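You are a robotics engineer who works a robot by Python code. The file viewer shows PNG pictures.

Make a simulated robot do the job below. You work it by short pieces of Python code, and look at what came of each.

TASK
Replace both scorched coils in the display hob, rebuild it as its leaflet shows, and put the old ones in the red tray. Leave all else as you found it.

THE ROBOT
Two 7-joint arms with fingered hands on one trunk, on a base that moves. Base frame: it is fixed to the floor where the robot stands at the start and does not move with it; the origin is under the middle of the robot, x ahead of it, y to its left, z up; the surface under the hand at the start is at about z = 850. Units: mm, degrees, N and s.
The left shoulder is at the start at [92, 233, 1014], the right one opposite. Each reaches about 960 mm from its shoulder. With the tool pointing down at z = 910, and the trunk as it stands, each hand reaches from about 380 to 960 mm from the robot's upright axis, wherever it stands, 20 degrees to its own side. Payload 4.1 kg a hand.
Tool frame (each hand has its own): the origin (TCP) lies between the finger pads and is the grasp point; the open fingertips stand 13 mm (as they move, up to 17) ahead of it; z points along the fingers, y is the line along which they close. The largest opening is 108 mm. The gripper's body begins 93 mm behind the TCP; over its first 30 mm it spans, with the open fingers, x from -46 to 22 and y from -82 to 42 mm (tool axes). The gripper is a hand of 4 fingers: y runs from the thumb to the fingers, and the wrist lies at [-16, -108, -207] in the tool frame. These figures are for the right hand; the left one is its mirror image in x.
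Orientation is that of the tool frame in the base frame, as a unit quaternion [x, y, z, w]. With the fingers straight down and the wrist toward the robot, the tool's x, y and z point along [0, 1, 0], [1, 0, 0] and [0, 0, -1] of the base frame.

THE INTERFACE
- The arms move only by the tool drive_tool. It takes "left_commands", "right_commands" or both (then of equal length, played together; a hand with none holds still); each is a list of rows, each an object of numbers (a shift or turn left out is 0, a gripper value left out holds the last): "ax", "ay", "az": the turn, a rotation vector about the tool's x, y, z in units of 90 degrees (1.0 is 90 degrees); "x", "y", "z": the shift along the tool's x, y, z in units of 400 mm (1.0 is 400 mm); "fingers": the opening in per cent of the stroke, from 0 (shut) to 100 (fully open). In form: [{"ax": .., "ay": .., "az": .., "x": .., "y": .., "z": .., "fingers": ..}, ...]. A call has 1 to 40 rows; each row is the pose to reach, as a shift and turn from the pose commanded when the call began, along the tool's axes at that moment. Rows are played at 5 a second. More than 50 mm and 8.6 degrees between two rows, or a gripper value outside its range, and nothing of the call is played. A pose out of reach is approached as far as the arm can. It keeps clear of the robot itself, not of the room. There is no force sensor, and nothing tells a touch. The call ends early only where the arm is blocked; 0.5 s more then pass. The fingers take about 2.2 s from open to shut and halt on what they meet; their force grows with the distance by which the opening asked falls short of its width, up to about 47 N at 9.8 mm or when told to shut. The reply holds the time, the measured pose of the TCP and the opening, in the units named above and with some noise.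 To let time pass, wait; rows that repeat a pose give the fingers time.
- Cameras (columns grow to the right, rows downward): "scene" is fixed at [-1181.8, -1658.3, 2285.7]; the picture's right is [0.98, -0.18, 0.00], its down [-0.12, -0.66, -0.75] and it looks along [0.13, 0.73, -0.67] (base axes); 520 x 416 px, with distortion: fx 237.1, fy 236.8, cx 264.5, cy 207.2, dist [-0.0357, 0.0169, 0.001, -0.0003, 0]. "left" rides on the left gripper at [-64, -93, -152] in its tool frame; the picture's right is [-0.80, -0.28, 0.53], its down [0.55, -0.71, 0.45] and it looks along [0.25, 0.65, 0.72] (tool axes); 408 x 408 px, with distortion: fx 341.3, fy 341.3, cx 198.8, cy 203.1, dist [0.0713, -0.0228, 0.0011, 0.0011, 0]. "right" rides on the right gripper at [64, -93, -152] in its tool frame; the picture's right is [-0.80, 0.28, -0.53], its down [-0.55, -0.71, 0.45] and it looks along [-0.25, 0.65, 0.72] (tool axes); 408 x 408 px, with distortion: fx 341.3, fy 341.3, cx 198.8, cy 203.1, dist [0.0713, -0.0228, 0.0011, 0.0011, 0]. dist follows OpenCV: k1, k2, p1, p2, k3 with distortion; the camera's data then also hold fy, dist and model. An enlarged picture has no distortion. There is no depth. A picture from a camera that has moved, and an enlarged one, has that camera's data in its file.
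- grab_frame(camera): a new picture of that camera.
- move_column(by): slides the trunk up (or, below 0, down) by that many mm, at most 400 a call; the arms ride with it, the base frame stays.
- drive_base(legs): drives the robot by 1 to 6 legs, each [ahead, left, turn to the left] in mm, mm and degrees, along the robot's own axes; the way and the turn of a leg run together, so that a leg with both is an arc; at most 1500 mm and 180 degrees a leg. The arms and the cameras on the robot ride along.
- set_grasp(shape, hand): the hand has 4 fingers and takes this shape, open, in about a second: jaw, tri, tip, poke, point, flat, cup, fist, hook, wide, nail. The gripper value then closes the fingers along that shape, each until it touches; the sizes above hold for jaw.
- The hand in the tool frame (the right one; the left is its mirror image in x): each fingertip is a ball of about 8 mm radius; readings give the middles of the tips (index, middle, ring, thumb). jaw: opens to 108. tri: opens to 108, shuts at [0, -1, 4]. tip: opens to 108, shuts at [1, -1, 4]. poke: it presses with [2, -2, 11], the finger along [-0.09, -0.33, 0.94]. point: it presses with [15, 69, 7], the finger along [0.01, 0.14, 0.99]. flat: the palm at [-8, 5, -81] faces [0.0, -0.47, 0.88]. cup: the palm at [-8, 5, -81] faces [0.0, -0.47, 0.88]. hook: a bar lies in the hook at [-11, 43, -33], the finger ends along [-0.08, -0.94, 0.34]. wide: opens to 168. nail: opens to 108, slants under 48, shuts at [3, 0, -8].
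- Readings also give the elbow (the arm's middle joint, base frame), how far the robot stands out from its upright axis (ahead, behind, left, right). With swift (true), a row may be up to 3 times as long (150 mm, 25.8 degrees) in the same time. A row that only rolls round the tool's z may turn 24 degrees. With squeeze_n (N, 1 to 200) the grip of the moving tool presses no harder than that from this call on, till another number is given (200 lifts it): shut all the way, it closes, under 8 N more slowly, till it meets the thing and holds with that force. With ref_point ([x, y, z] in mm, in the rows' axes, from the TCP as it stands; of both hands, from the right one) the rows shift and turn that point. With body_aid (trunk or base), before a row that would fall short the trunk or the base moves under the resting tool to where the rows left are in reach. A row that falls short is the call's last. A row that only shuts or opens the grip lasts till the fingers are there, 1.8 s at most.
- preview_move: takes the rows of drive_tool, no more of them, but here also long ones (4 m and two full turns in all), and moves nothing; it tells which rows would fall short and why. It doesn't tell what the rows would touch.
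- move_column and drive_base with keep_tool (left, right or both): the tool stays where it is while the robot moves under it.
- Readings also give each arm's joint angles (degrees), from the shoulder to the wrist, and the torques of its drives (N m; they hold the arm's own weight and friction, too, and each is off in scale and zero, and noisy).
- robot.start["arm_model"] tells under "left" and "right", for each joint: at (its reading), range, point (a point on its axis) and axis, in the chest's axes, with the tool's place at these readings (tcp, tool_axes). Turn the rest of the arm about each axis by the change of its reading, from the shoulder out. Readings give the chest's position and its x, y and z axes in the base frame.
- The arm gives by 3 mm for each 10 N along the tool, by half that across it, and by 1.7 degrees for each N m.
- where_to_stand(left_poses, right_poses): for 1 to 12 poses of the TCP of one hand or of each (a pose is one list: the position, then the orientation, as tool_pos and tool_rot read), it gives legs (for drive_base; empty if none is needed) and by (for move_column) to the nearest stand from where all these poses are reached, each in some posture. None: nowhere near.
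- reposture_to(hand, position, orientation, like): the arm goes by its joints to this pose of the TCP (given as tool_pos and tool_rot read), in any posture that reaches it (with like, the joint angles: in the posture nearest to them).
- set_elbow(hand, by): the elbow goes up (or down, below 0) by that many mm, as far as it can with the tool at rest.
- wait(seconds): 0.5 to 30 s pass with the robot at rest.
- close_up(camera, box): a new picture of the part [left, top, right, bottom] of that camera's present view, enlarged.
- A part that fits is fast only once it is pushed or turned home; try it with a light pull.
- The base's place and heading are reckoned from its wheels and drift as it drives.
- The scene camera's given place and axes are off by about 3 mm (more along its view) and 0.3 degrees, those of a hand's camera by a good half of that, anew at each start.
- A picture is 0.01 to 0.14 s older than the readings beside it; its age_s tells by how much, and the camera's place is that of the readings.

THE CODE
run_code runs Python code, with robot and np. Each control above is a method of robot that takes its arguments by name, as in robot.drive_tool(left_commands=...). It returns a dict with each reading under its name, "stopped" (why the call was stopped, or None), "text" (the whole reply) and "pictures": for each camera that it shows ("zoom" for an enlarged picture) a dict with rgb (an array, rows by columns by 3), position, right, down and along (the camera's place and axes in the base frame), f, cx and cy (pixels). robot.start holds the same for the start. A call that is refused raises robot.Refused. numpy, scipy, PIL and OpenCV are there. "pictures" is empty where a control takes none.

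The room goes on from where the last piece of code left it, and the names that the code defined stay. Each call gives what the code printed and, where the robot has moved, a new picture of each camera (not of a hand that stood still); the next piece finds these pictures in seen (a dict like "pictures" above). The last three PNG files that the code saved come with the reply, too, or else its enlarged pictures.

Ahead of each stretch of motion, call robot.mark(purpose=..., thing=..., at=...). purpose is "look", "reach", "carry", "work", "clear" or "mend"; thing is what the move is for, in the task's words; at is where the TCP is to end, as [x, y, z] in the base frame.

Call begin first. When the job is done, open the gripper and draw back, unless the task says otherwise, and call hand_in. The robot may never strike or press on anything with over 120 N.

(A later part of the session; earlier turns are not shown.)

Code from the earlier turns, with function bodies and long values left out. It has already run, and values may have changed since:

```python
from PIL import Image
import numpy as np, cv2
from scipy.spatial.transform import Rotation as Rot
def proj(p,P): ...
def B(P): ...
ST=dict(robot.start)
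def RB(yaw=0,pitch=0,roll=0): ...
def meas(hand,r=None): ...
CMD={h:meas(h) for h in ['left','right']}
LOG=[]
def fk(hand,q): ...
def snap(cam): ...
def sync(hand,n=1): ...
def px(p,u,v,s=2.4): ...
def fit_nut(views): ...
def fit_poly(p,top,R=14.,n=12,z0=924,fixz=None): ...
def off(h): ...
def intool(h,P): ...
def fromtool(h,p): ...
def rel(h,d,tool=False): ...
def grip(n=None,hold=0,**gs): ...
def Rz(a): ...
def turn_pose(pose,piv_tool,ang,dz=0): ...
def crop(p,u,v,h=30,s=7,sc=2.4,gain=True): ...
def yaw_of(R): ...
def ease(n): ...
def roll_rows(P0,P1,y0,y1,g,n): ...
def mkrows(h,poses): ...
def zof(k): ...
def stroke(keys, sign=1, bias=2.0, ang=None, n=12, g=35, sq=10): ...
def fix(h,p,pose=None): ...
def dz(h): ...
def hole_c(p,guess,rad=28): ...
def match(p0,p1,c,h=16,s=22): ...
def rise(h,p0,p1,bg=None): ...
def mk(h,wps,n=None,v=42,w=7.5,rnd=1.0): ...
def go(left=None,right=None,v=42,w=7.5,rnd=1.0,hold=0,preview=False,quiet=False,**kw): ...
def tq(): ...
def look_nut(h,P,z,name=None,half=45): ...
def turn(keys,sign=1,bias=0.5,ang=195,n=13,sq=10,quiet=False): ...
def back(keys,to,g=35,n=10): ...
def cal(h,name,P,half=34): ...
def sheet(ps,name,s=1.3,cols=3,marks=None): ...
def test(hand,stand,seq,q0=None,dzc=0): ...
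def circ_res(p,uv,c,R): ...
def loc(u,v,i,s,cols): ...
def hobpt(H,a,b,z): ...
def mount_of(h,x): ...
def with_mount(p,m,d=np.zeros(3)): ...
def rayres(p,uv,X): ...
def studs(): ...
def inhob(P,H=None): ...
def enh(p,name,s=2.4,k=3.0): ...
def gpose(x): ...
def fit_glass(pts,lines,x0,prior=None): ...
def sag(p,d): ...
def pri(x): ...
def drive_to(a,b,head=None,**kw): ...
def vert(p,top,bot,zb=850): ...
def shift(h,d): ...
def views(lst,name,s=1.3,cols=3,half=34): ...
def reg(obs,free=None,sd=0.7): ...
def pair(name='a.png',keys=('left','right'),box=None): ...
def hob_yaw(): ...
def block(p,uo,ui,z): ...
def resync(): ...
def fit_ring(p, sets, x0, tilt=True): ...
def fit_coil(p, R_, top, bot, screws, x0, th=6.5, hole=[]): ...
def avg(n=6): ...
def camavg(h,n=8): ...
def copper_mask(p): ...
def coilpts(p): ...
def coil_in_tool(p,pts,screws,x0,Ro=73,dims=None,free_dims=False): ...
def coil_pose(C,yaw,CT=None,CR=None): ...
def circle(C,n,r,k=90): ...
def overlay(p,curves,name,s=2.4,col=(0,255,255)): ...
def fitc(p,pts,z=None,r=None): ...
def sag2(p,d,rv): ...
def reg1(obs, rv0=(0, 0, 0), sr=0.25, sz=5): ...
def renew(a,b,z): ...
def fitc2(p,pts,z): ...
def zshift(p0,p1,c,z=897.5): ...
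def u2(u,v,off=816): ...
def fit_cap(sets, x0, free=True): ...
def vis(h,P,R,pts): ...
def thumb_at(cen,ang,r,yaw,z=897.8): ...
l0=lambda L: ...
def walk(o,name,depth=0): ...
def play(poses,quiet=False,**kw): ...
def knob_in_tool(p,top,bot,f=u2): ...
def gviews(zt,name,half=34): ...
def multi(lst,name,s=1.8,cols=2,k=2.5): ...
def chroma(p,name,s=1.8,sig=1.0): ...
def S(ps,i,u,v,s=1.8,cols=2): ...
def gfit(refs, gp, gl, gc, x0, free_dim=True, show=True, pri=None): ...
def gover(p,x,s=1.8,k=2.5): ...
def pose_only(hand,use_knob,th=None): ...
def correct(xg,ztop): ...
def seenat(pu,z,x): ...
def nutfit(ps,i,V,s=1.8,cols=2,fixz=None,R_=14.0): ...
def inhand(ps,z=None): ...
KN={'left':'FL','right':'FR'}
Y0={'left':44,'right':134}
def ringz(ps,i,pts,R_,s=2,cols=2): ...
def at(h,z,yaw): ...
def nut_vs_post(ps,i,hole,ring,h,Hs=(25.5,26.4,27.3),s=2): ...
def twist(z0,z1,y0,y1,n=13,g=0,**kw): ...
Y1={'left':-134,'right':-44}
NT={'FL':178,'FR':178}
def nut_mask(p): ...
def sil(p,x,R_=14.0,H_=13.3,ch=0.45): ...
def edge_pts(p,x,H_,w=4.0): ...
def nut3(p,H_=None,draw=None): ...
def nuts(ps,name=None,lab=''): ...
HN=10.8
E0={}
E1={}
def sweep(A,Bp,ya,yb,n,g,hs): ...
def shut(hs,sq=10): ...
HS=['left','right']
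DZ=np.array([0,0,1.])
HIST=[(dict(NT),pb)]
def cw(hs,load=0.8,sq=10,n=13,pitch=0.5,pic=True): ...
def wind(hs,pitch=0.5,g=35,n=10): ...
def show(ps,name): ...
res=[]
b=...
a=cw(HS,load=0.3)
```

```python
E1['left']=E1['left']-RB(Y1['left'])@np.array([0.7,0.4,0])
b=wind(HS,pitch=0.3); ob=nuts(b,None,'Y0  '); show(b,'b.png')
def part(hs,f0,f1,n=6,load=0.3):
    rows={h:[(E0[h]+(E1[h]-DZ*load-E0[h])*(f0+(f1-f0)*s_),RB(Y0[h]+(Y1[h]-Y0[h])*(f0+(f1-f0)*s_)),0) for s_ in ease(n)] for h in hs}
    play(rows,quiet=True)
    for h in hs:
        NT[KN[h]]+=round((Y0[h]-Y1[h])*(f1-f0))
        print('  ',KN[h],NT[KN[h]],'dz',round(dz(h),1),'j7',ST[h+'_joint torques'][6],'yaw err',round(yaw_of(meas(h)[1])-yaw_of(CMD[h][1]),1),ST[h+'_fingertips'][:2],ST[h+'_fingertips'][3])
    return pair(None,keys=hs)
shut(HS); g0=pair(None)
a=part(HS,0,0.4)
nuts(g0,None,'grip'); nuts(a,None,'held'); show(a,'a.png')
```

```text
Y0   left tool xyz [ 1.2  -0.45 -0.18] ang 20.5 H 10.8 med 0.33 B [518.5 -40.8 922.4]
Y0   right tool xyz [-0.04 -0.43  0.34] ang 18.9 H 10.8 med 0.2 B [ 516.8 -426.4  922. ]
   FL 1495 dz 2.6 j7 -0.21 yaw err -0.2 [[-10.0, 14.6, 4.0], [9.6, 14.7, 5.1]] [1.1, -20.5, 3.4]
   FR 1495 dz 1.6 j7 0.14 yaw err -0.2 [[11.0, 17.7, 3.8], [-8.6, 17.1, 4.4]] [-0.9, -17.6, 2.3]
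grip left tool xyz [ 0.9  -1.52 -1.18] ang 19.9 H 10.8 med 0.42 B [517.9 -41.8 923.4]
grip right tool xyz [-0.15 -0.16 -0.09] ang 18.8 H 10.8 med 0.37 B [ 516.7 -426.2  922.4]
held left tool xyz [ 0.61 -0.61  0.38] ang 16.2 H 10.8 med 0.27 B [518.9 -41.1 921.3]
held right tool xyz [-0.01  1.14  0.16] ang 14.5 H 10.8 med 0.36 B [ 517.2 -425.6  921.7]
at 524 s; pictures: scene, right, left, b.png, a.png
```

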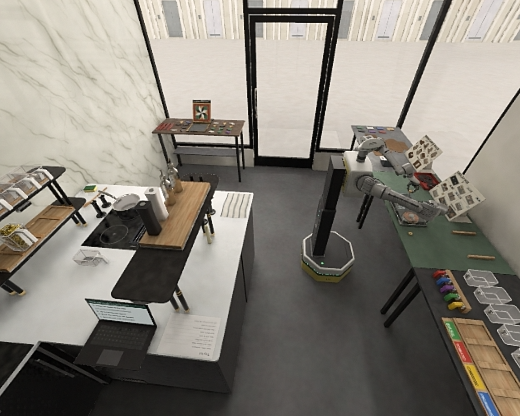

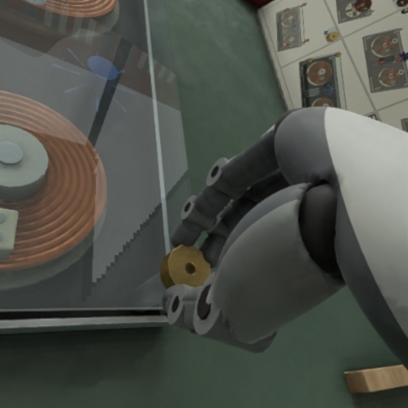

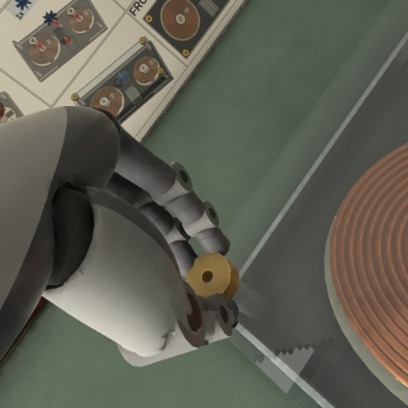

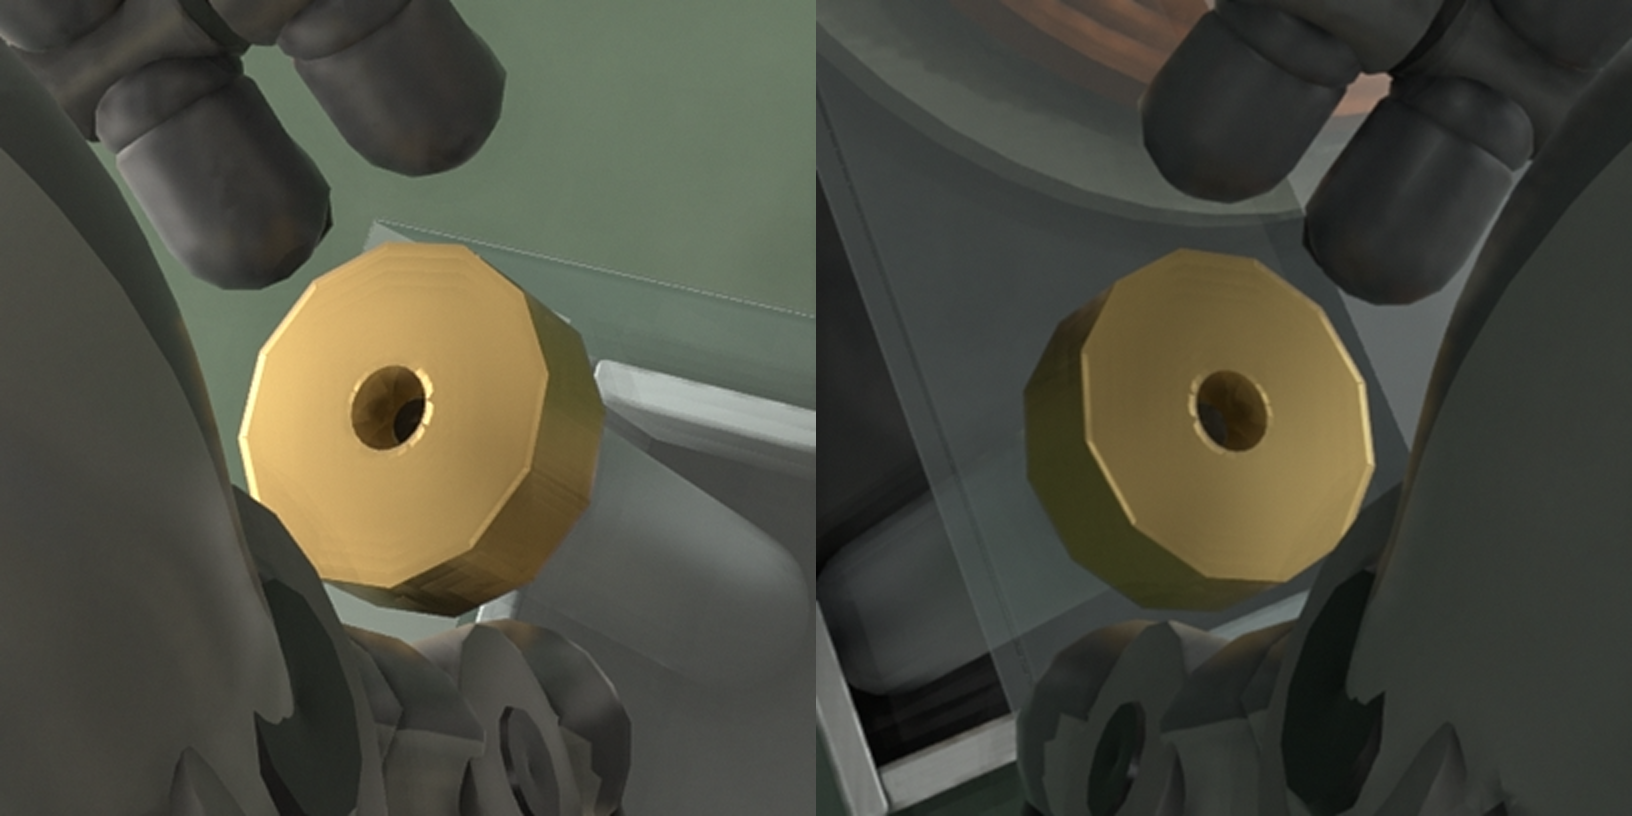

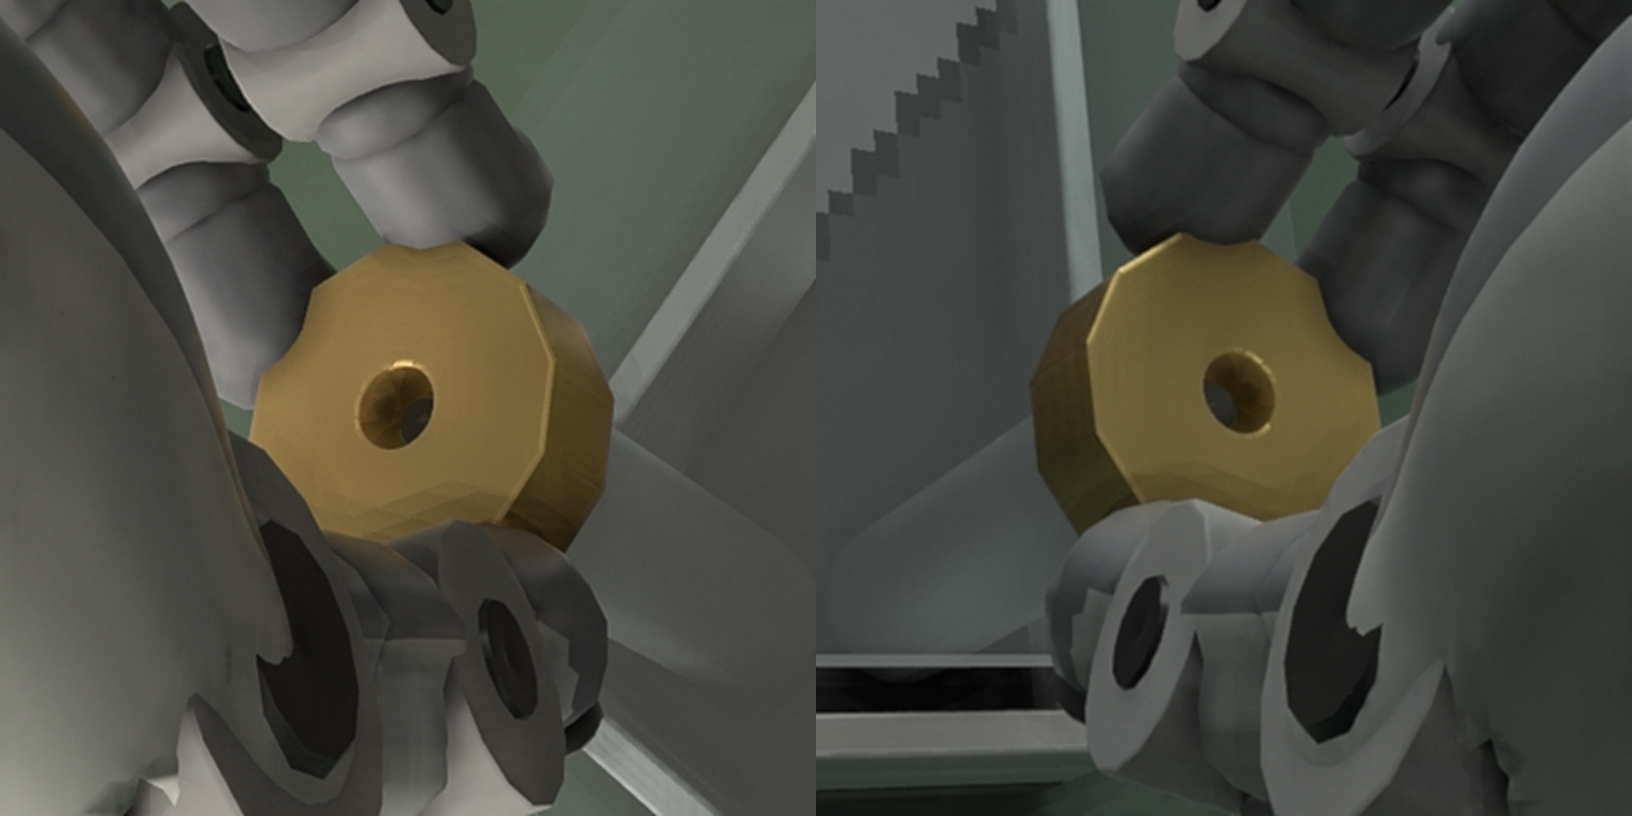

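```python
rows=[]
for h in HS:
    r_=[]
    for nt,pp in HIST:
        p=pp[h]; x,_=nut3(p,HN); P,R=p['pose']; c=proj(p,P+R@x[:3])[0]
        M=np.array([[3,0,100-3*c[0]],[0,3,100-3*c[1]]]); im=cv2.warpAffine(p['rgb'],M,(200,200),flags=cv2.INTER_CUBIC)
        im=np.clip(255*(im/255.)**0.6,0,255).astype(np.uint8); cv2.putText(im,str(nt[KN[h]]),(3,14),0,0.5,(255,255,255),1); r_.append(im)
    rows.append(np.hstack(r_))
Image.fromarray(np.vstack(rows)).save('c.png')
import os
print(sorted([(f,int(os.path.getmtime(f))%100000) for f in os.listdir('.') if f.endswith('png')],key=lambda t:t[1]))
def find_pics():
    out=[]
    for k,v in list(globals().items()):
        items=[v] if isinstance(v,dict) and 'rgb' in v else (list(v.values()) if isinstance(v,dict) else (list(v) if isinstance(v,(list,tuple)) else []))
        for q in items:
            if isinstance(q,dict) and 'rgb' in q and 'pose' in q: out.append((k,q.get('hand'),q.get('name'),B(q['pose'][0]).round(0).tolist(),int(q['f'])))
    return out
for t in find_pics(): print(t)
```

```text
.0], 348)
('T3', 'left', None, [845.0, 254.0, 874.0], 348)
('T4', 'right', None, [794.0, 124.0, 915.0], 348)
('T4l', 'left', None, [590.0, 330.0, 1000.0], 348)
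('NL1', 'left', None, [590.0, 330.0, 1000.0], 878)
('T5', 'right', None, [794.0, 122.0, 875.0], 348)
('N2', 'left', 'blk', [533.0, 120.0, 897.0], 1554)
('N2', 'right', 'blk', [480.0, -115.0, 1000.0], 1550)
('N3', 'left', None, [532.0, 118.0, 870.0], 501)
('N4', 'left', None, [532.0, 118.0, 980.0], 501)
('V', 'left', 'NR', [420.0, -183.0, 975.0], 2068)
('V', 'left', 'pinR', [420.0, -183.0, 975.0], 2049)
('V', 'right', 'NR', [419.0, -571.0, 1000.0], 2066)
('V', 'right', 'pinR', [419.0, -571.0, 1000.0], 2049)
('V', 'right', 'pinL', [419.0, -571.0, 1000.0], 2066)
('V', 'right', 'pinL', [419.0, -571.0, 1000.0], 2068)
('N5', 'left', None, [420.0, -183.0, 975.0], 501)
('N5r', 'right', None, [419.0, -571.0, 1000.0], 1036)
('N6', 'left', None, [426.0, -171.0, 910.0], 501)
('N6h', 'left', 'pinL', [426.0, -171.0, 910.0], 1410)
('N6r', 'right', None, [419.0, -571.0, 1000.0], 1031)
('N7h', 'left', None, [427.0, -173.0, 900.0], 1410)
('N7r', 'right', None, [421.0, -572.0, 1003.0], 1031)
('N8h', 'left', None, [427.0, -173.0, 897.0], 1410)
('N9', 'left', None, [427.0, -173.0, 897.0], 501)
('S1', 'left', None, [700.0, -378.0, 913.0], 501)
('S1r', 'right', None, [421.0, -572.0, 1003.0], 1031)
('S2', 'left', None, [694.0, -385.0, 870.0], 501)
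('R3', 'right', None, [425.0, -360.0, 896.0], 603)
('S3', 'left', None, [693.0, -385.0, 870.0], 501)
('S4', 'left', None, [693.0, -385.0, 910.0], 501)
('S5', 'left', None, [427.0, -403.0, 910.0], 501)
('S5h', 'left', None, [427.0, -403.0, 910.0], 1410)
('S5r', 'right', None, [421.0, -572.0, 1000.0], 874)
('S6h', 'left', None, [427.0, -401.0, 895.0], 1410)
('S6r', 'right', None, [421.0, -572.0, 1000.0], 874)
('S7r', 'right', None, [421.0, -572.0, 1000.0], 701)
('K3', 'left', None, [427.0, -125.0, 897.0], 1163)
('K3', 'right', None, [425.0, -358.0, 896.0], 1164)
('R1', 'right', None, [425.0, -358.0, 896.0], 603)
('La', 'left', None, [427.0, -125.0, 897.0], 1396)
('Lb', 'left', None, [427.0, -125.0, 893.0], 1396)
('R4', 'right', None, [425.0, -360.0, 901.0], 603)
('Lc', 'left', None, [427.0, -125.0, 899.0], 1396)
('Ld', 'left', None, [427.0, -125.0, 901.0], 1396)
('K4', 'left', None, [427.0, -125.0, 901.0], 1163)
('K4', 'right', None, [425.0, -360.0, 901.0], 1164)
('K5', 'left', None, [427.0, -125.0, 898.0], 1163)
('K5', 'right', None, [425.0, -360.0, 902.0], 1164)
('R5', 'right', None, [425.0, -360.0, 902.0], 603)
('F', 'right', 'fan', [425.0, -360.0, 902.0], 1271)
('F', 'left', 'fan', [420.0, 45.0, 990.0], 1274)
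('M2', 'left', 'capR', [420.0, 45.0, 990.0], 1169)
('M2', 'right', 'capR', [437.0, -325.0, 898.0], 1168)
('M3', 'left', 'capR', [420.0, 45.0, 990.0], 2063)
('M3', 'left', 'capL', [420.0, 45.0, 990.0], 2049)
('R6', 'right', None, [432.0, -322.0, 899.0], 1016)
('M4', 'left', 'capR', [420.0, 45.0, 990.0], 1595)
('M4', 'right', 'capR', [427.0, -359.0, 904.0], 1584)
('R7', 'right', None, [427.0, -359.0, 904.0], 616)
('L7', 'left', None, [420.0, 45.0, 990.0], 1348)
('G5', 'right', 'knob', [807.0, -631.0, 934.0], 1398)
('G5f', 'right', None, [807.0, -631.0, 934.0], 341)
('M5', 'left', 'capR', [420.0, 45.0, 990.0], 2063)
('M5', 'left', 'capL', [420.0, 45.0, 990.0], 2049)
('G6', 'right', None, [814.0, -638.0, 891.0], 1164)
('G7', 'right', None, [816.0, -639.0, 889.0], 1164)
('G7f', 'right', None, [816.0, -639.0, 889.0], 341)
('G7h', 'right', None, [816.0, -639.0, 889.0], 1580)
('G8', 'right', None, [816.0, -639.0, 909.0], 1164)
('G8f', 'right', None, [816.0, -639.0, 909.0], 341)
('G8h', 'right', None, [816.0, -639.0, 909.0], 1580)
('G9', 'right', None, [816.0, -639.0, 889.0], 1163)
('G9f', 'right', None, [816.0, -639.0, 889.0], 341)
('G10', 'right', None, [816.0, -639.0, 892.0], 1163)
('G10f', 'right', None, [816.0, -639.0, 892.0], 341)
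('E2', 'right', None, [816.0, -639.0, 892.0], 1324)
('G11', 'right', None, [819.0, -626.0, 886.0], 1164)
('G12', 'right', None, [819.0, -626.0, 886.0], 1164)
('G13', 'right', None, [819.0, -626.0, 887.0], 1164)
('G14', 'right', None, [819.0, -626.0, 901.0], 1164)
('E3', 'right', None, [819.0, -626.0, 901.0], 706)
('GV', 'left', 'NL', [420.0, 45.0, 990.0], 1753)
('GV', 'left', 'FR', [420.0, 45.0, 990.0], 1764)
('GV', 'left', 'NR', [420.0, 45.0, 990.0], 1755)
('GV', 'right', 'FL', [425.0, -232.0, 955.0], 1784)
('GLf', 'left', None, [420.0, 45.0, 990.0], 341)
('GRf', 'right', None, [425.0, -232.0, 955.0], 341)
('GA', 'left', 'NLc', [420.0, 45.0, 990.0], 2006)
('GA', 'left', 'near', [420.0, 45.0, 990.0], 999)
('GA', 'left', 'knob', [420.0, 45.0, 990.0], 2004)
('GA', 'left', 'capL', [420.0, 45.0, 990.0], 1990)
('A_', 'left', None, [438.0, 63.0, 864.0], 1163)
('A_', 'right', None, [448.0, -540.0, 864.0], 1163)
('GD', 'left', 'near', [420.0, 45.0, 990.0], 2011)
('GD', 'left', 'right', [420.0, 45.0, 990.0], 2011)
('GD', 'left', 'near2', [420.0, 45.0, 990.0], 2008)
('GD', 'left', 'left', [420.0, 45.0, 990.0], 1994)
('HA', 'left', 'NLc', [420.0, 45.0, 990.0], 2004)
('HA', 'left', 'near', [420.0, 45.0, 990.0], 2011)
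('HA', 'left', 'FRc', [420.0, 45.0, 990.0], 2013)
('HA', 'left', 'knob', [420.0, 45.0, 990.0], 2001)
('HB', 'right', 'FL', [433.0, -234.0, 938.0], 2041)
('HB', 'right', 'knob', [433.0, -234.0, 938.0], 1164)
('HB', 'right', 'FR', [433.0, -234.0, 938.0], 2022)
('HB', 'right', 'far2', [433.0, -234.0, 938.0], 1743)
('JA', 'left', 'NLc', [420.0, 45.0, 990.0], 2004)
('JA', 'left', 'NR', [420.0, 45.0, 990.0], 2008)
('JA', 'right', 'knob', [434.0, -234.0, 929.0], 1164)
('JA', 'right', 'far2', [434.0, -234.0, 929.0], 1743)
('JB', 'left', 'NLc', [420.0, 45.0, 990.0], 2004)
('JB', 'left', 'NR', [420.0, 45.0, 990.0], 2008)
('JB', 'right', 'knob', [434.0, -234.0, 918.0], 1164)
('JB', 'right', 'far2', [434.0, -234.0, 918.0], 1743)
('U1', 'left', 'nutFL', [434.0, 61.0, 944.0], 2066)
('U1', 'right', 'nutFR', [443.0, -536.0, 948.0], 2061)
('U1', 'left', 'FL', [434.0, 61.0, 944.0], 2066)
('U1', 'right', 'FR', [443.0, -536.0, 948.0], 2051)
('U1b', 'right', 'capR', [443.0, -536.0, 948.0], 2066)
('U1b', 'right', 'nutNR', [443.0, -536.0, 948.0], 2083)
('pp', 'left', None, [520.0, -41.0, 922.0], 1163)
('pp', 'right', None, [516.0, -426.0, 922.0], 1163)
('U2', 'left', None, [438.0, 63.0, 864.0], 1163)
('U2', 'right', None, [448.0, -540.0, 864.0], 1163)
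('U3', 'left', None, [438.0, 63.0, 864.0], 1163)
('U3', 'right', None, [448.0, -540.0, 864.0], 1163)
('U4', 'left', 'FL', [517.0, -41.0, 970.0], 2061)
('U4', 'right', 'FR', [516.0, -425.0, 970.0], 2059)
('U5', 'left', None, [517.0, -41.0, 970.0], 1163)
('U5', 'right', None, [516.0, -425.0, 970.0], 1163)
('U6', 'right', 'NR', [516.0, -425.0, 970.0], 2083)
('U6', 'right', 'capR', [516.0, -425.0, 970.0], 2051)
('U7', 'left', None, [519.0, -42.0, 929.0], 873)
('U7', 'right', None, [519.0, -426.0, 929.0], 873)
('U8', 'left', 'FL', [519.0, -42.0, 929.0], 1997)
('U8', 'right', 'FR', [519.0, -426.0, 929.0], 1994)
('U9', 'left', 'FL', [518.0, -42.0, 929.0], 1997)
('U9', 'right', 'FR', [515.0, -430.0, 929.0], 1994)
('U9b', 'left', None, [518.0, -42.0, 929.0], 873)
('U9b', 'right', None, [515.0, -430.0, 929.0], 873)
('U10', 'left', 'FL', [518.0, -42.0, 934.0], 1997)
('U10', 'right', 'FR', [515.0, -430.0, 934.0], 1994)
('U11', 'left', 'FL', [519.0, -42.0, 924.0], 1997)
('U11', 'right', 'FR', [518.0, -427.0, 924.0], 1994)
('U11b', 'left', None, [519.0, -42.0, 924.0], 873)
('U11b', 'right', None, [518.0, -427.0, 924.0], 873)
('U12', 'left', 'FL', [519.0, -42.0, 924.0], 1997)
('U12', 'right', 'FR', [516.0, -428.0, 926.0], 1994)
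('U12b', 'left', None, [519.0, -42.0, 924.0], 873)
('U12b', 'right', None, [516.0, -428.0, 926.0], 873)
('ps2', 'left', None, [519.0, -42.0, 924.0], 873)
('ps2', 'right', None, [516.0, -428.0, 926.0], 873)
('pa', 'left', None, [518.0, -42.0, 925.0], 1163)
('pa', 'right', None, [516.0, -428.0, 925.0], 1163)
('g0', 'left', None, [520.0, -41.0, 922.0], 1163)
('g0', 'right', None, [516.0, -426.0, 922.0], 1163)
at 524 s; pictures: c.png
```

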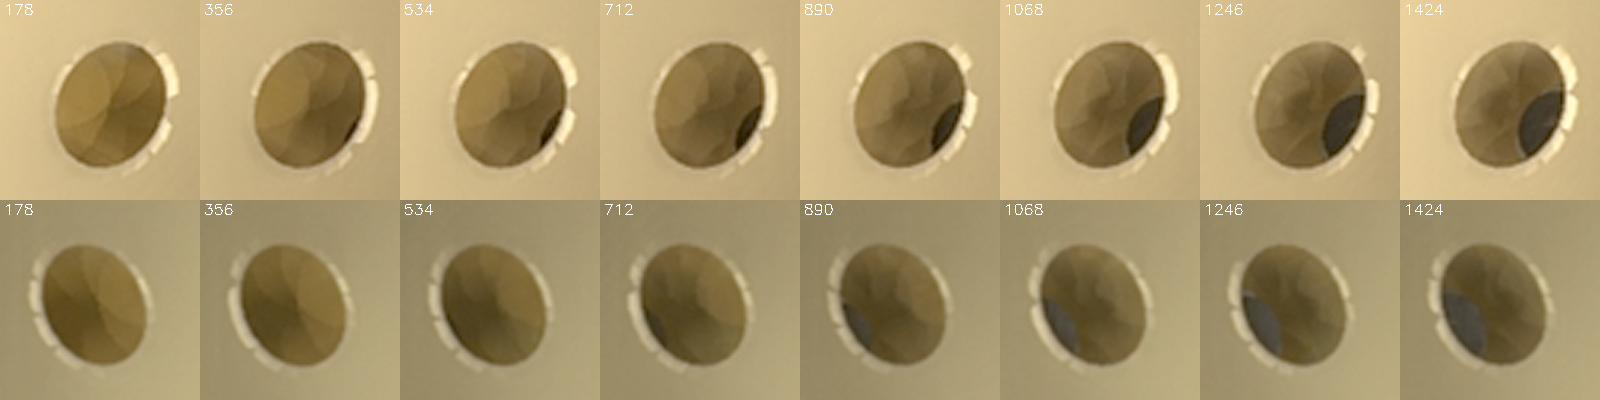

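```python
for t in find_pics():
    P=t[3]
    if 915<P[2]<1000 and min(abs(P[0]-518),abs(P[0]-334))<30 and min(abs(P[1]+42),abs(P[1]+427))<30 and not t[0].startswith('U'): print(t)
print([f for f in sorted(os.listdir('.'),key=os.path.getmtime) if f.endswith('png')])
print(len(LOG),type(LOG[0]))
print(str(LOG[10])[:400])
```

```text
('p', 'right', None, [516.0, -426.0, 922.0], 1163)
('ps', 'left', None, [518.0, -42.0, 923.0], 1163)
('ps', 'right', None, [516.0, -428.0, 924.0], 1163)
('pb', 'left', None, [519.0, -42.0, 926.0], 1163)
('pb', 'right', None, [516.0, -428.0, 926.0], 1163)
('a', 'left', None, [519.0, -42.0, 922.0], 1163)
('a', 'right', None, [517.0, -427.0, 922.0], 1163)
('b', 'left', None, [520.0, -41.0, 922.0], 1163)
('b', 'right', None, [516.0, -426.0, 922.0], 1163)
('PL', 'left', None, [512.0, -52.0, 929.0], 1163)
('PL', 'right', None, [505.0, -435.0, 930.0], 1163)
('PU', 'left', None, [512.0, -52.0, 953.0], 1163)
('PU', 'right', None, [505.0, -435.0, 954.0], 1163)
('STUDV', 'left', None, [512.0, -52.0, 953.0], 1403)
('STUDV', 'right', None, [505.0, -435.0, 954.0], 1401)
('pl_', 'left', None, [328.0, -47.0, 945.0], 1553)
('pr_', 'right', None, [320.0, -432.0, 946.0], 1552)
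('PU2', 'left', None, [328.0, -48.0, 958.0], 1163)
('PU2', 'right', None, [320.0, -431.0, 959.0], 1163)
('CAL', 'left', 'FL', [328.0, -48.0, 958.0], 2061)
('CAL', 'left', 'NL', [328.0, -48.0, 958.0], 2059)
('CAL', 'left', 'capL', [328.0, -48.0, 958.0], 2073)
('CAL', 'right', 'NR', [320.0, -431.0, 959.0], 2056)
('pp', 'left', None, [520.0, -41.0, 922.0], 1163)
('pp', 'right', None, [516.0, -426.0, 922.0], 1163)
('ps2', 'left', None, [519.0, -42.0, 924.0], 873)
('ps2', 'right', None, [516.0, -428.0, 926.0], 873)
('pa', 'left', None, [518.0, -42.0, 925.0], 1163)
('pa', 'right', None, [516.0, -428.0, 925.0], 1163)
('g0', 'left', None, [520.0, -41.0, 922.0], 1163)
('g0', 'right', None, [516.0, -426.0, 922.0], 1163)
['scene_z.png', 'n5r.png', 'n3.png', 'n4.png', 'n5.png', 'o.png', 'n6.png', 'n6h.png', 'n6r.png', 'n7h.png', 'n7r.png', 'n9.png', 's1.png', 's1r.png', 's2.png', 's3.png', 's4.png', 's5.png', 's5h.png', 's5r.png', 's6h.png', 's6r.png', 's7r.png', 'r2.png', 'r1.png', 'l1.png', 'cr1.png', 'cl1.png', 'd.png', 'r.png', 'sc.png', 'l.png', 'v2.png', 'v.png', 'b.png', 'a.png', 'c.png']
171 <class 'dict'>
{'stopped': None, 'text': "t: 35.2\nleft_tool_pos: [483.1, -175.3, 922.2]\nleft_tool_rot: [0.868, -0.497, -0.001, 0.0]\nleft_grip_width: 39.0\nleft_shape: tri\nleft_fingertips: [[-8.7, 27.1, 4.2], [10.1, 25.7, 3.6], [27.6, -7.9, -59.8], [2.1, -27.2, 2.8]]\nleft_joint angles: [67.0, 37.3, -54.9, 58.3, 108.3, -99.5, -101.6]\nleft_joint torques: [20.77, 6.47, 7.1, 3.52, 0.14, 0.07, 0.04]\nleft_elbow:
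at 524 s; pictures: none, as the robot has not moved
```

```python
for i in range(8,24):
    r=LOG[i]; print(i,r['t'],list(r.get('pictures',{}).keys()),[(round(r[h+'_tool_pos'][2],1),round(yaw_of(Rot.from_quat(r[h+'_tool_rot']).as_matrix()),1),r[h+'_grip_width'],r[h+'_joint torques'][6]) for h in HS])
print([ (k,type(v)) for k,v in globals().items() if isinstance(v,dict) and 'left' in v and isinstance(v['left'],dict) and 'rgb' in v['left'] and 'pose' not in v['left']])
```

```text
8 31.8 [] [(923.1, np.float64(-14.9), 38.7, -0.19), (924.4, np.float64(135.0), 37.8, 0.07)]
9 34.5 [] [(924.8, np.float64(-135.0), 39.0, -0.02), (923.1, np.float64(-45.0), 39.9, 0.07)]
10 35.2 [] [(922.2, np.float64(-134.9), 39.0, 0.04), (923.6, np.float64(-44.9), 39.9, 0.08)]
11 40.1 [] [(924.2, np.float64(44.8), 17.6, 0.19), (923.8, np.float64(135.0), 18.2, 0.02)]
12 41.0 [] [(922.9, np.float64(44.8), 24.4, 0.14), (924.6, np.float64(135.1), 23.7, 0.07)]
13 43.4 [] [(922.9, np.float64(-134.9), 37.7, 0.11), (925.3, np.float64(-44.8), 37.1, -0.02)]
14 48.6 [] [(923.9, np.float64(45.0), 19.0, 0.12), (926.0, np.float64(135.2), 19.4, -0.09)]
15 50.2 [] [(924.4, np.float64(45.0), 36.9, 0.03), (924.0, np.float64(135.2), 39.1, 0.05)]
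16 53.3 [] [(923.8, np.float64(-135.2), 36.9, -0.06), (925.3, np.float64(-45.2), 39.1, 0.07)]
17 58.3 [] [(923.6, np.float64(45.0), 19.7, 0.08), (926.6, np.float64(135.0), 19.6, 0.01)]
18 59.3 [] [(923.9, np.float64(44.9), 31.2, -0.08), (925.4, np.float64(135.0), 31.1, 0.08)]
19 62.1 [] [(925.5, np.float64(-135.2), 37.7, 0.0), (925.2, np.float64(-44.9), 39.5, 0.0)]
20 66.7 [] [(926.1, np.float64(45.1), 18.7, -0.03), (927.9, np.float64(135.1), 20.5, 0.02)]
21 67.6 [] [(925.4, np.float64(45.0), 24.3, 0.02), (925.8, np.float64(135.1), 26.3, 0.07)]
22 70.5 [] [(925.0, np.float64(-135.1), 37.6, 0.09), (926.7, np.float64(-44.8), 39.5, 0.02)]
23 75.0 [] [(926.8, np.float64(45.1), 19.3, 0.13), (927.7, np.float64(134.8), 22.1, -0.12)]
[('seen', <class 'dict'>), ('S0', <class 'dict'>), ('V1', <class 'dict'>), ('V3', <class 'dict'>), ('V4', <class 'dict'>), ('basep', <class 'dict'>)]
at 524 s; pictures: none, as the robot has not moved
```

```python
a=part(HS,0.4,0.653,n=4); nuts(a,None,'held'); show(a,'a.png')
```

```text
FL 1540 dz 1.4 j7 -0.04 yaw err 0.0 [[-9.8, 16.4, 3.9], [9.2, 15.5, 3.0]] [1.1, -20.5, 3.4]
   FR 1540 dz 2.3 j7 0.22 yaw err -0.3 [[9.4, 17.0, 4.1], [-10.1, 16.4, 3.1]] [-1.1, -19.1, 2.2]
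held left tool xyz [-0.05 -0.22  0.13] ang 11.1 H 10.8 med 0.25 B [518.8 -42.1 921.3]
held right tool xyz [ 1.99  0.56 -0.21] ang 2.8 H 10.8 med 0.31 B [ 516.7 -424.8  921.8]
at 525 s; pictures: scene, right, left, a.png
```

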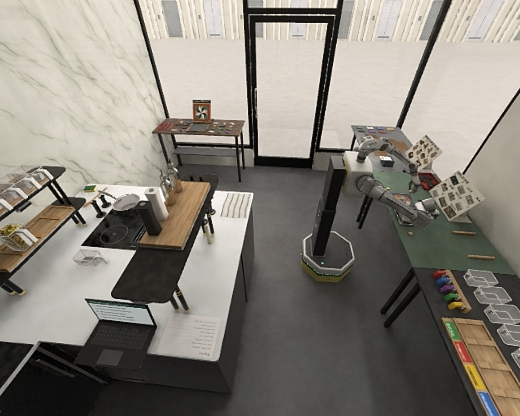

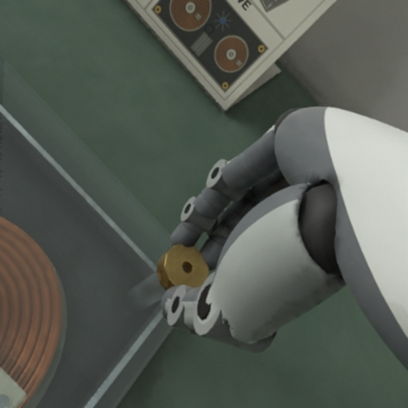

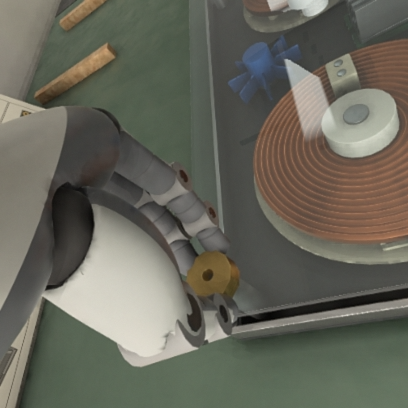

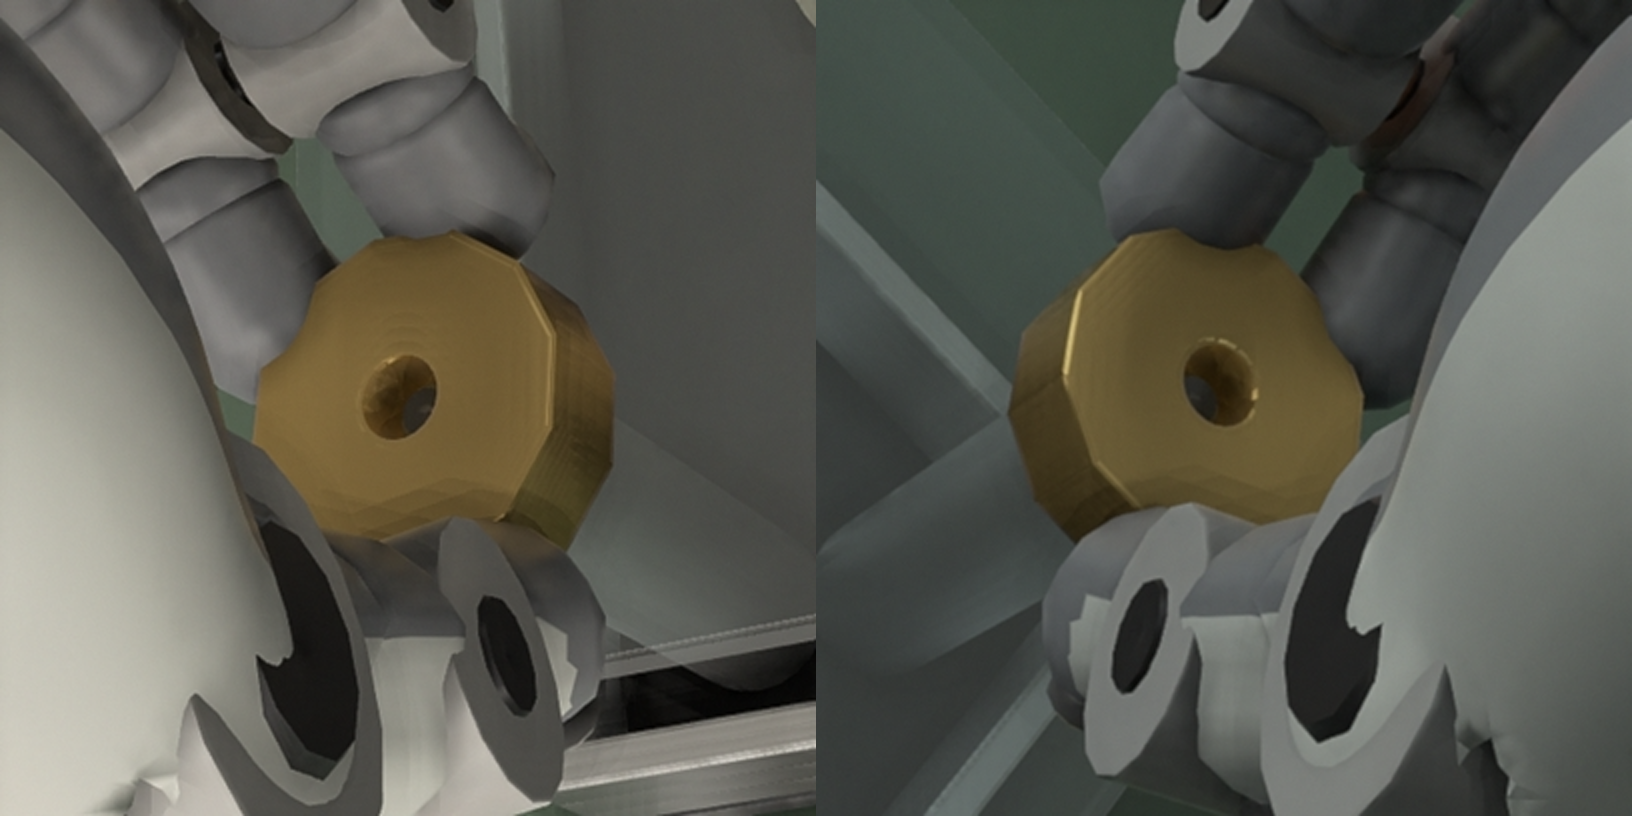

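```python
def avg(n=6):
    T={h:[] for h in HS}; Yw={h:[] for h in HS}; Zz={h:[] for h in HS}
    for i in range(n):
        r=robot.wait(seconds=0.5)
        for h in HS: T[h].append(r[h+'_joint torques']); Yw[h].append(yaw_of(meas(h,r)[1])-yaw_of(CMD[h][1])); Zz[h].append(meas(h,r)[0][2]-CMD[h][0][2])
    for h in HS: print(h,np.mean(T[h],0).round(2),'sd j7',np.std(np.array(T[h])[:,6]).round(2),'yaw err',np.mean(Yw[h]).round(2),'dz',np.mean(Zz[h]).round(1))
avg(5)
```

```text
left [16.58  5.85  7.85  0.76  0.02 -0.11  0.02] sd j7 0.08 yaw err 0.03 dz 1.2
right [19.74  6.79  8.7   1.55 -1.19  0.75  0.25] sd j7 0.04 yaw err -0.15 dz 2.4
at 528 s; pictures: scene
```

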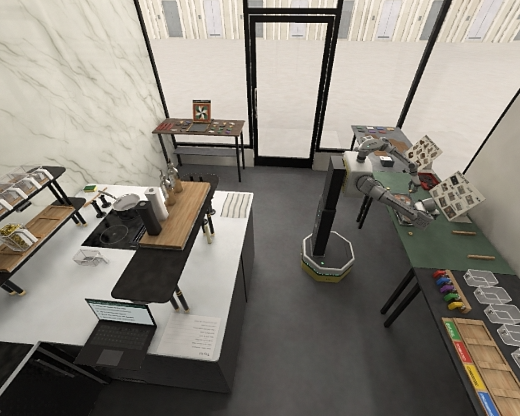

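```python
a=part(HS,0.653,0.72,n=2); nuts(a,None,'held'); show(a,'a.png')
```

```text
FL 1552 dz 0.5 j7 -0.01 yaw err -0.1 [[-9.8, 16.4, 3.9], [9.8, 14.6, 3.7]] [0.8, -19.3, 3.7]
   FR 1552 dz 2.5 j7 0.26 yaw err 0.2 [[8.4, 16.8, 3.6], [-8.8, 15.9, 4.4]] [-1.1, -19.1, 2.2]
held left tool xyz [ 0.29 -0.6   0.03] ang 9.1 H 10.8 med 0.27 B [519.1 -41.7 921.3]
held right tool xyz [ 1.96  0.47 -0.23] ang 29.5 H 10.8 med 0.25 B [ 517.1 -425.   921.7]
at 529 s; pictures: scene, right, left, a.png
```

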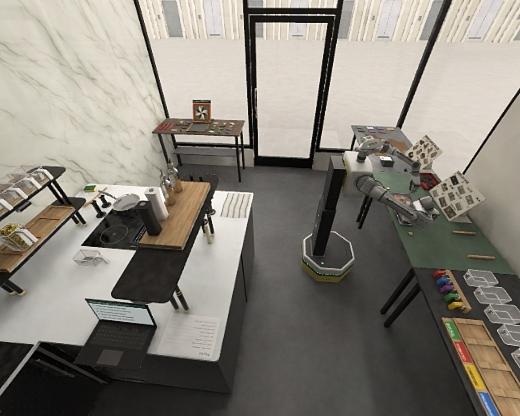

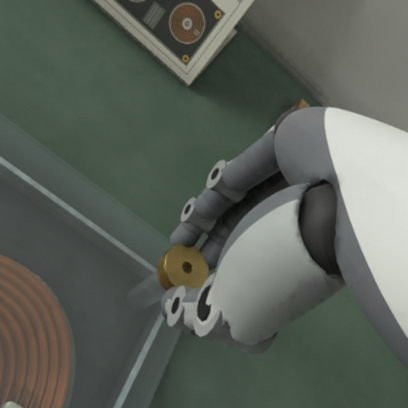

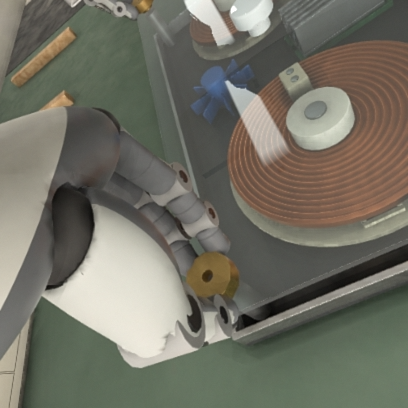

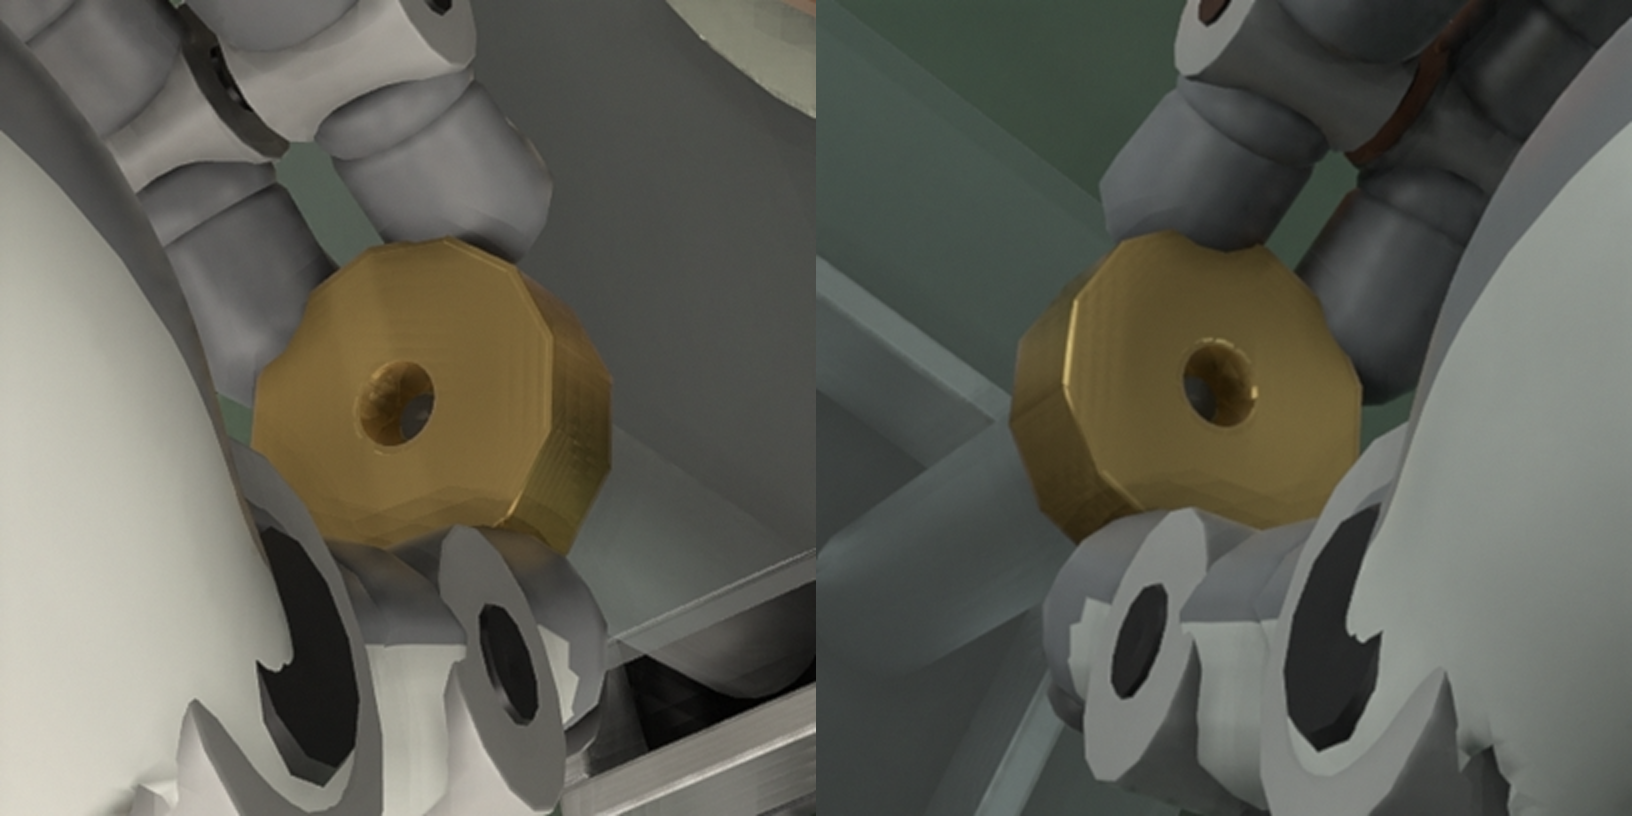

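```python
a=part(HS,0.72,1.0,n=5); nuts(a,None,'held'); show(a,'a.png')
```

```text
FL 1602 dz 2.2 j7 0.09 yaw err -0.5 [[-8.2, 15.3, 4.5], [9.2, 13.7, 3.1]] [1.5, -21.0, 3.1]
   FR 1602 dz 0.3 j7 0.32 yaw err -0.3 [[8.9, 15.2, 4.4], [-8.5, 14.4, 3.0]] [-1.2, -19.9, 3.3]
held left tool xyz [-1.26 -0.64  0.8 ] ang 16.5 H 10.8 med 0.34 B [518.1 -41.4 920.2]
held right tool xyz [ 3.14 -0.91 -1.18] ang 10.2 H 10.8 med 0.44 B [ 518.5 -424.4  922.3]
at 530 s; pictures: scene, right, left, a.png
```

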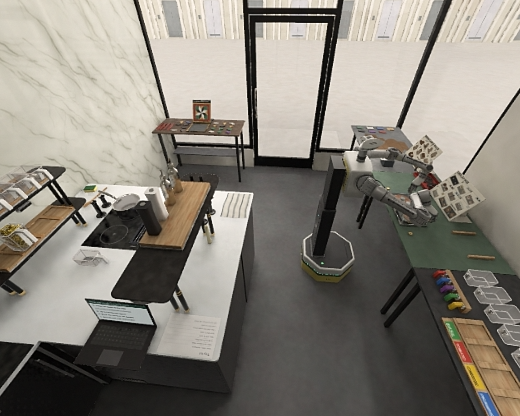

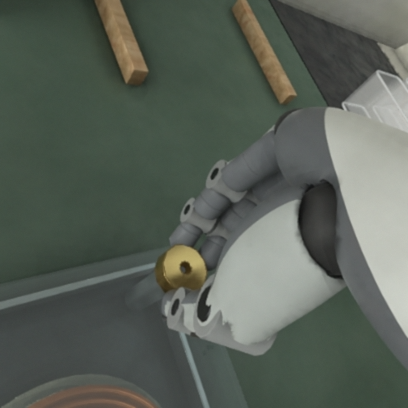

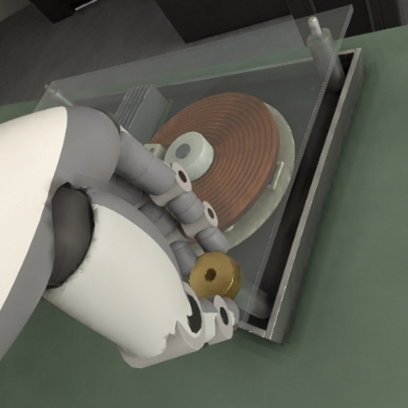

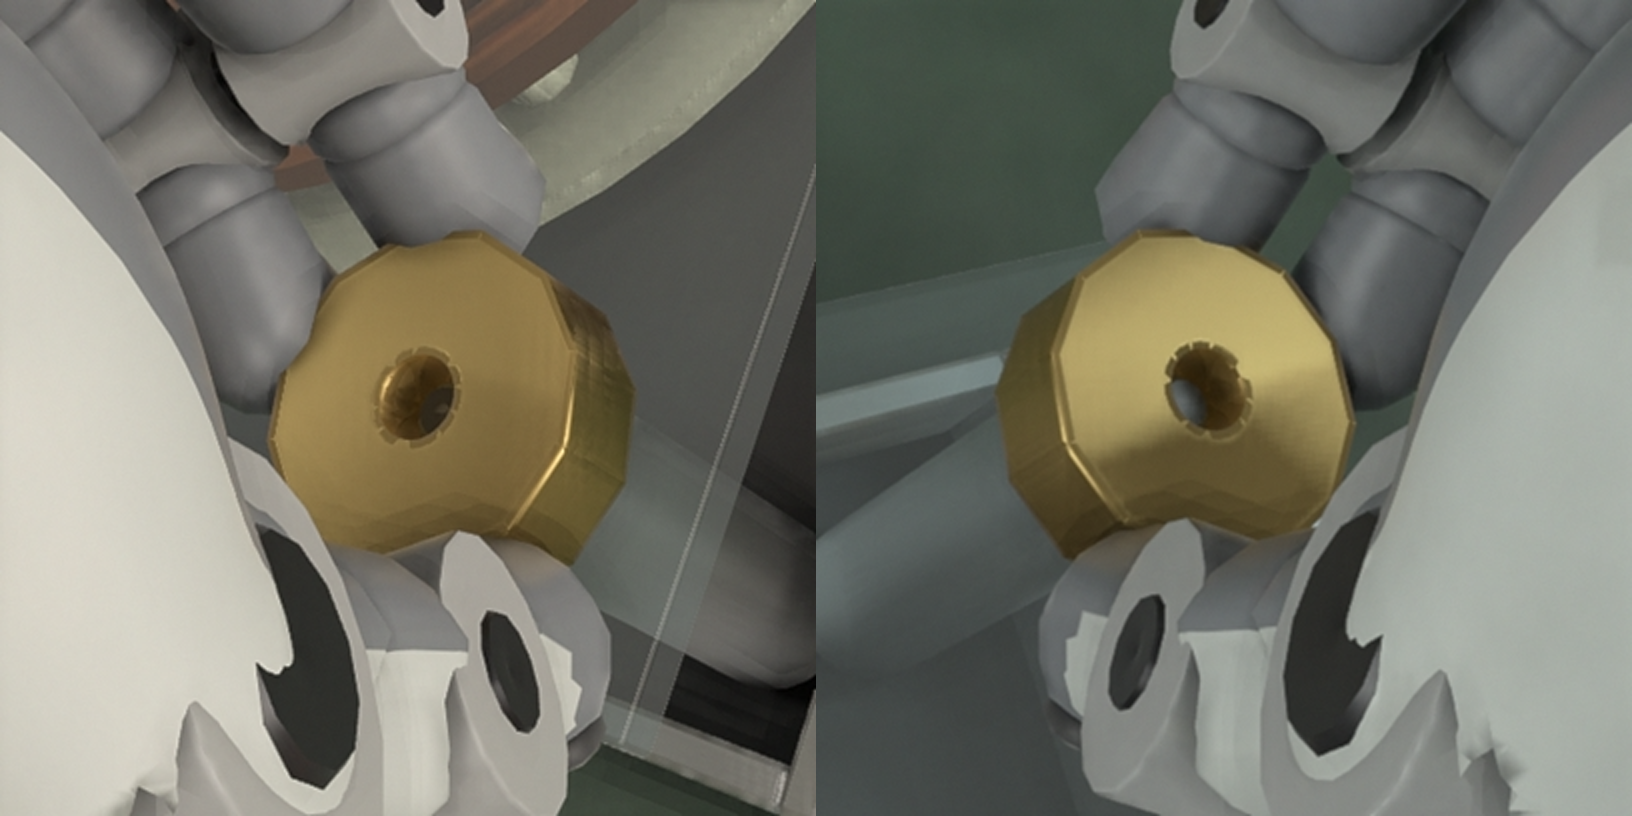

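```python
def lerpP(h,f): return E0[h]+(E1[h]-E0[h])*f
def lerpY(h,f): return Y0[h]+(Y1[h]-Y0[h])*f
def windto(hs,f,n=7,g=35):
    rows={h:[(lerpP(h,1+(f-1)*s_),RB(lerpY(h,1+(f-1)*s_)),g) for s_ in ease(n)] for h in hs}
    play({h:[(E1[h],RB(Y1[h]),g)]*3+rows[h] for h in hs},quiet=True)
    return pair(None,keys=hs)
b=windto(HS,0.3); ob=nuts(b,None,'open'); show(b,'b.png')
```

```text
open left tool xyz [ 1.12 -1.15 -0.15] ang 21.2 H 10.8 med 0.22 B [518.4 -40.5 922.1]
open right tool xyz [-0.74  0.97  0.18] ang 14.3 H 10.8 med 0.23 B [ 517.5 -425.7  921.9]
at 534 s; pictures: scene, right, left, b.png
```

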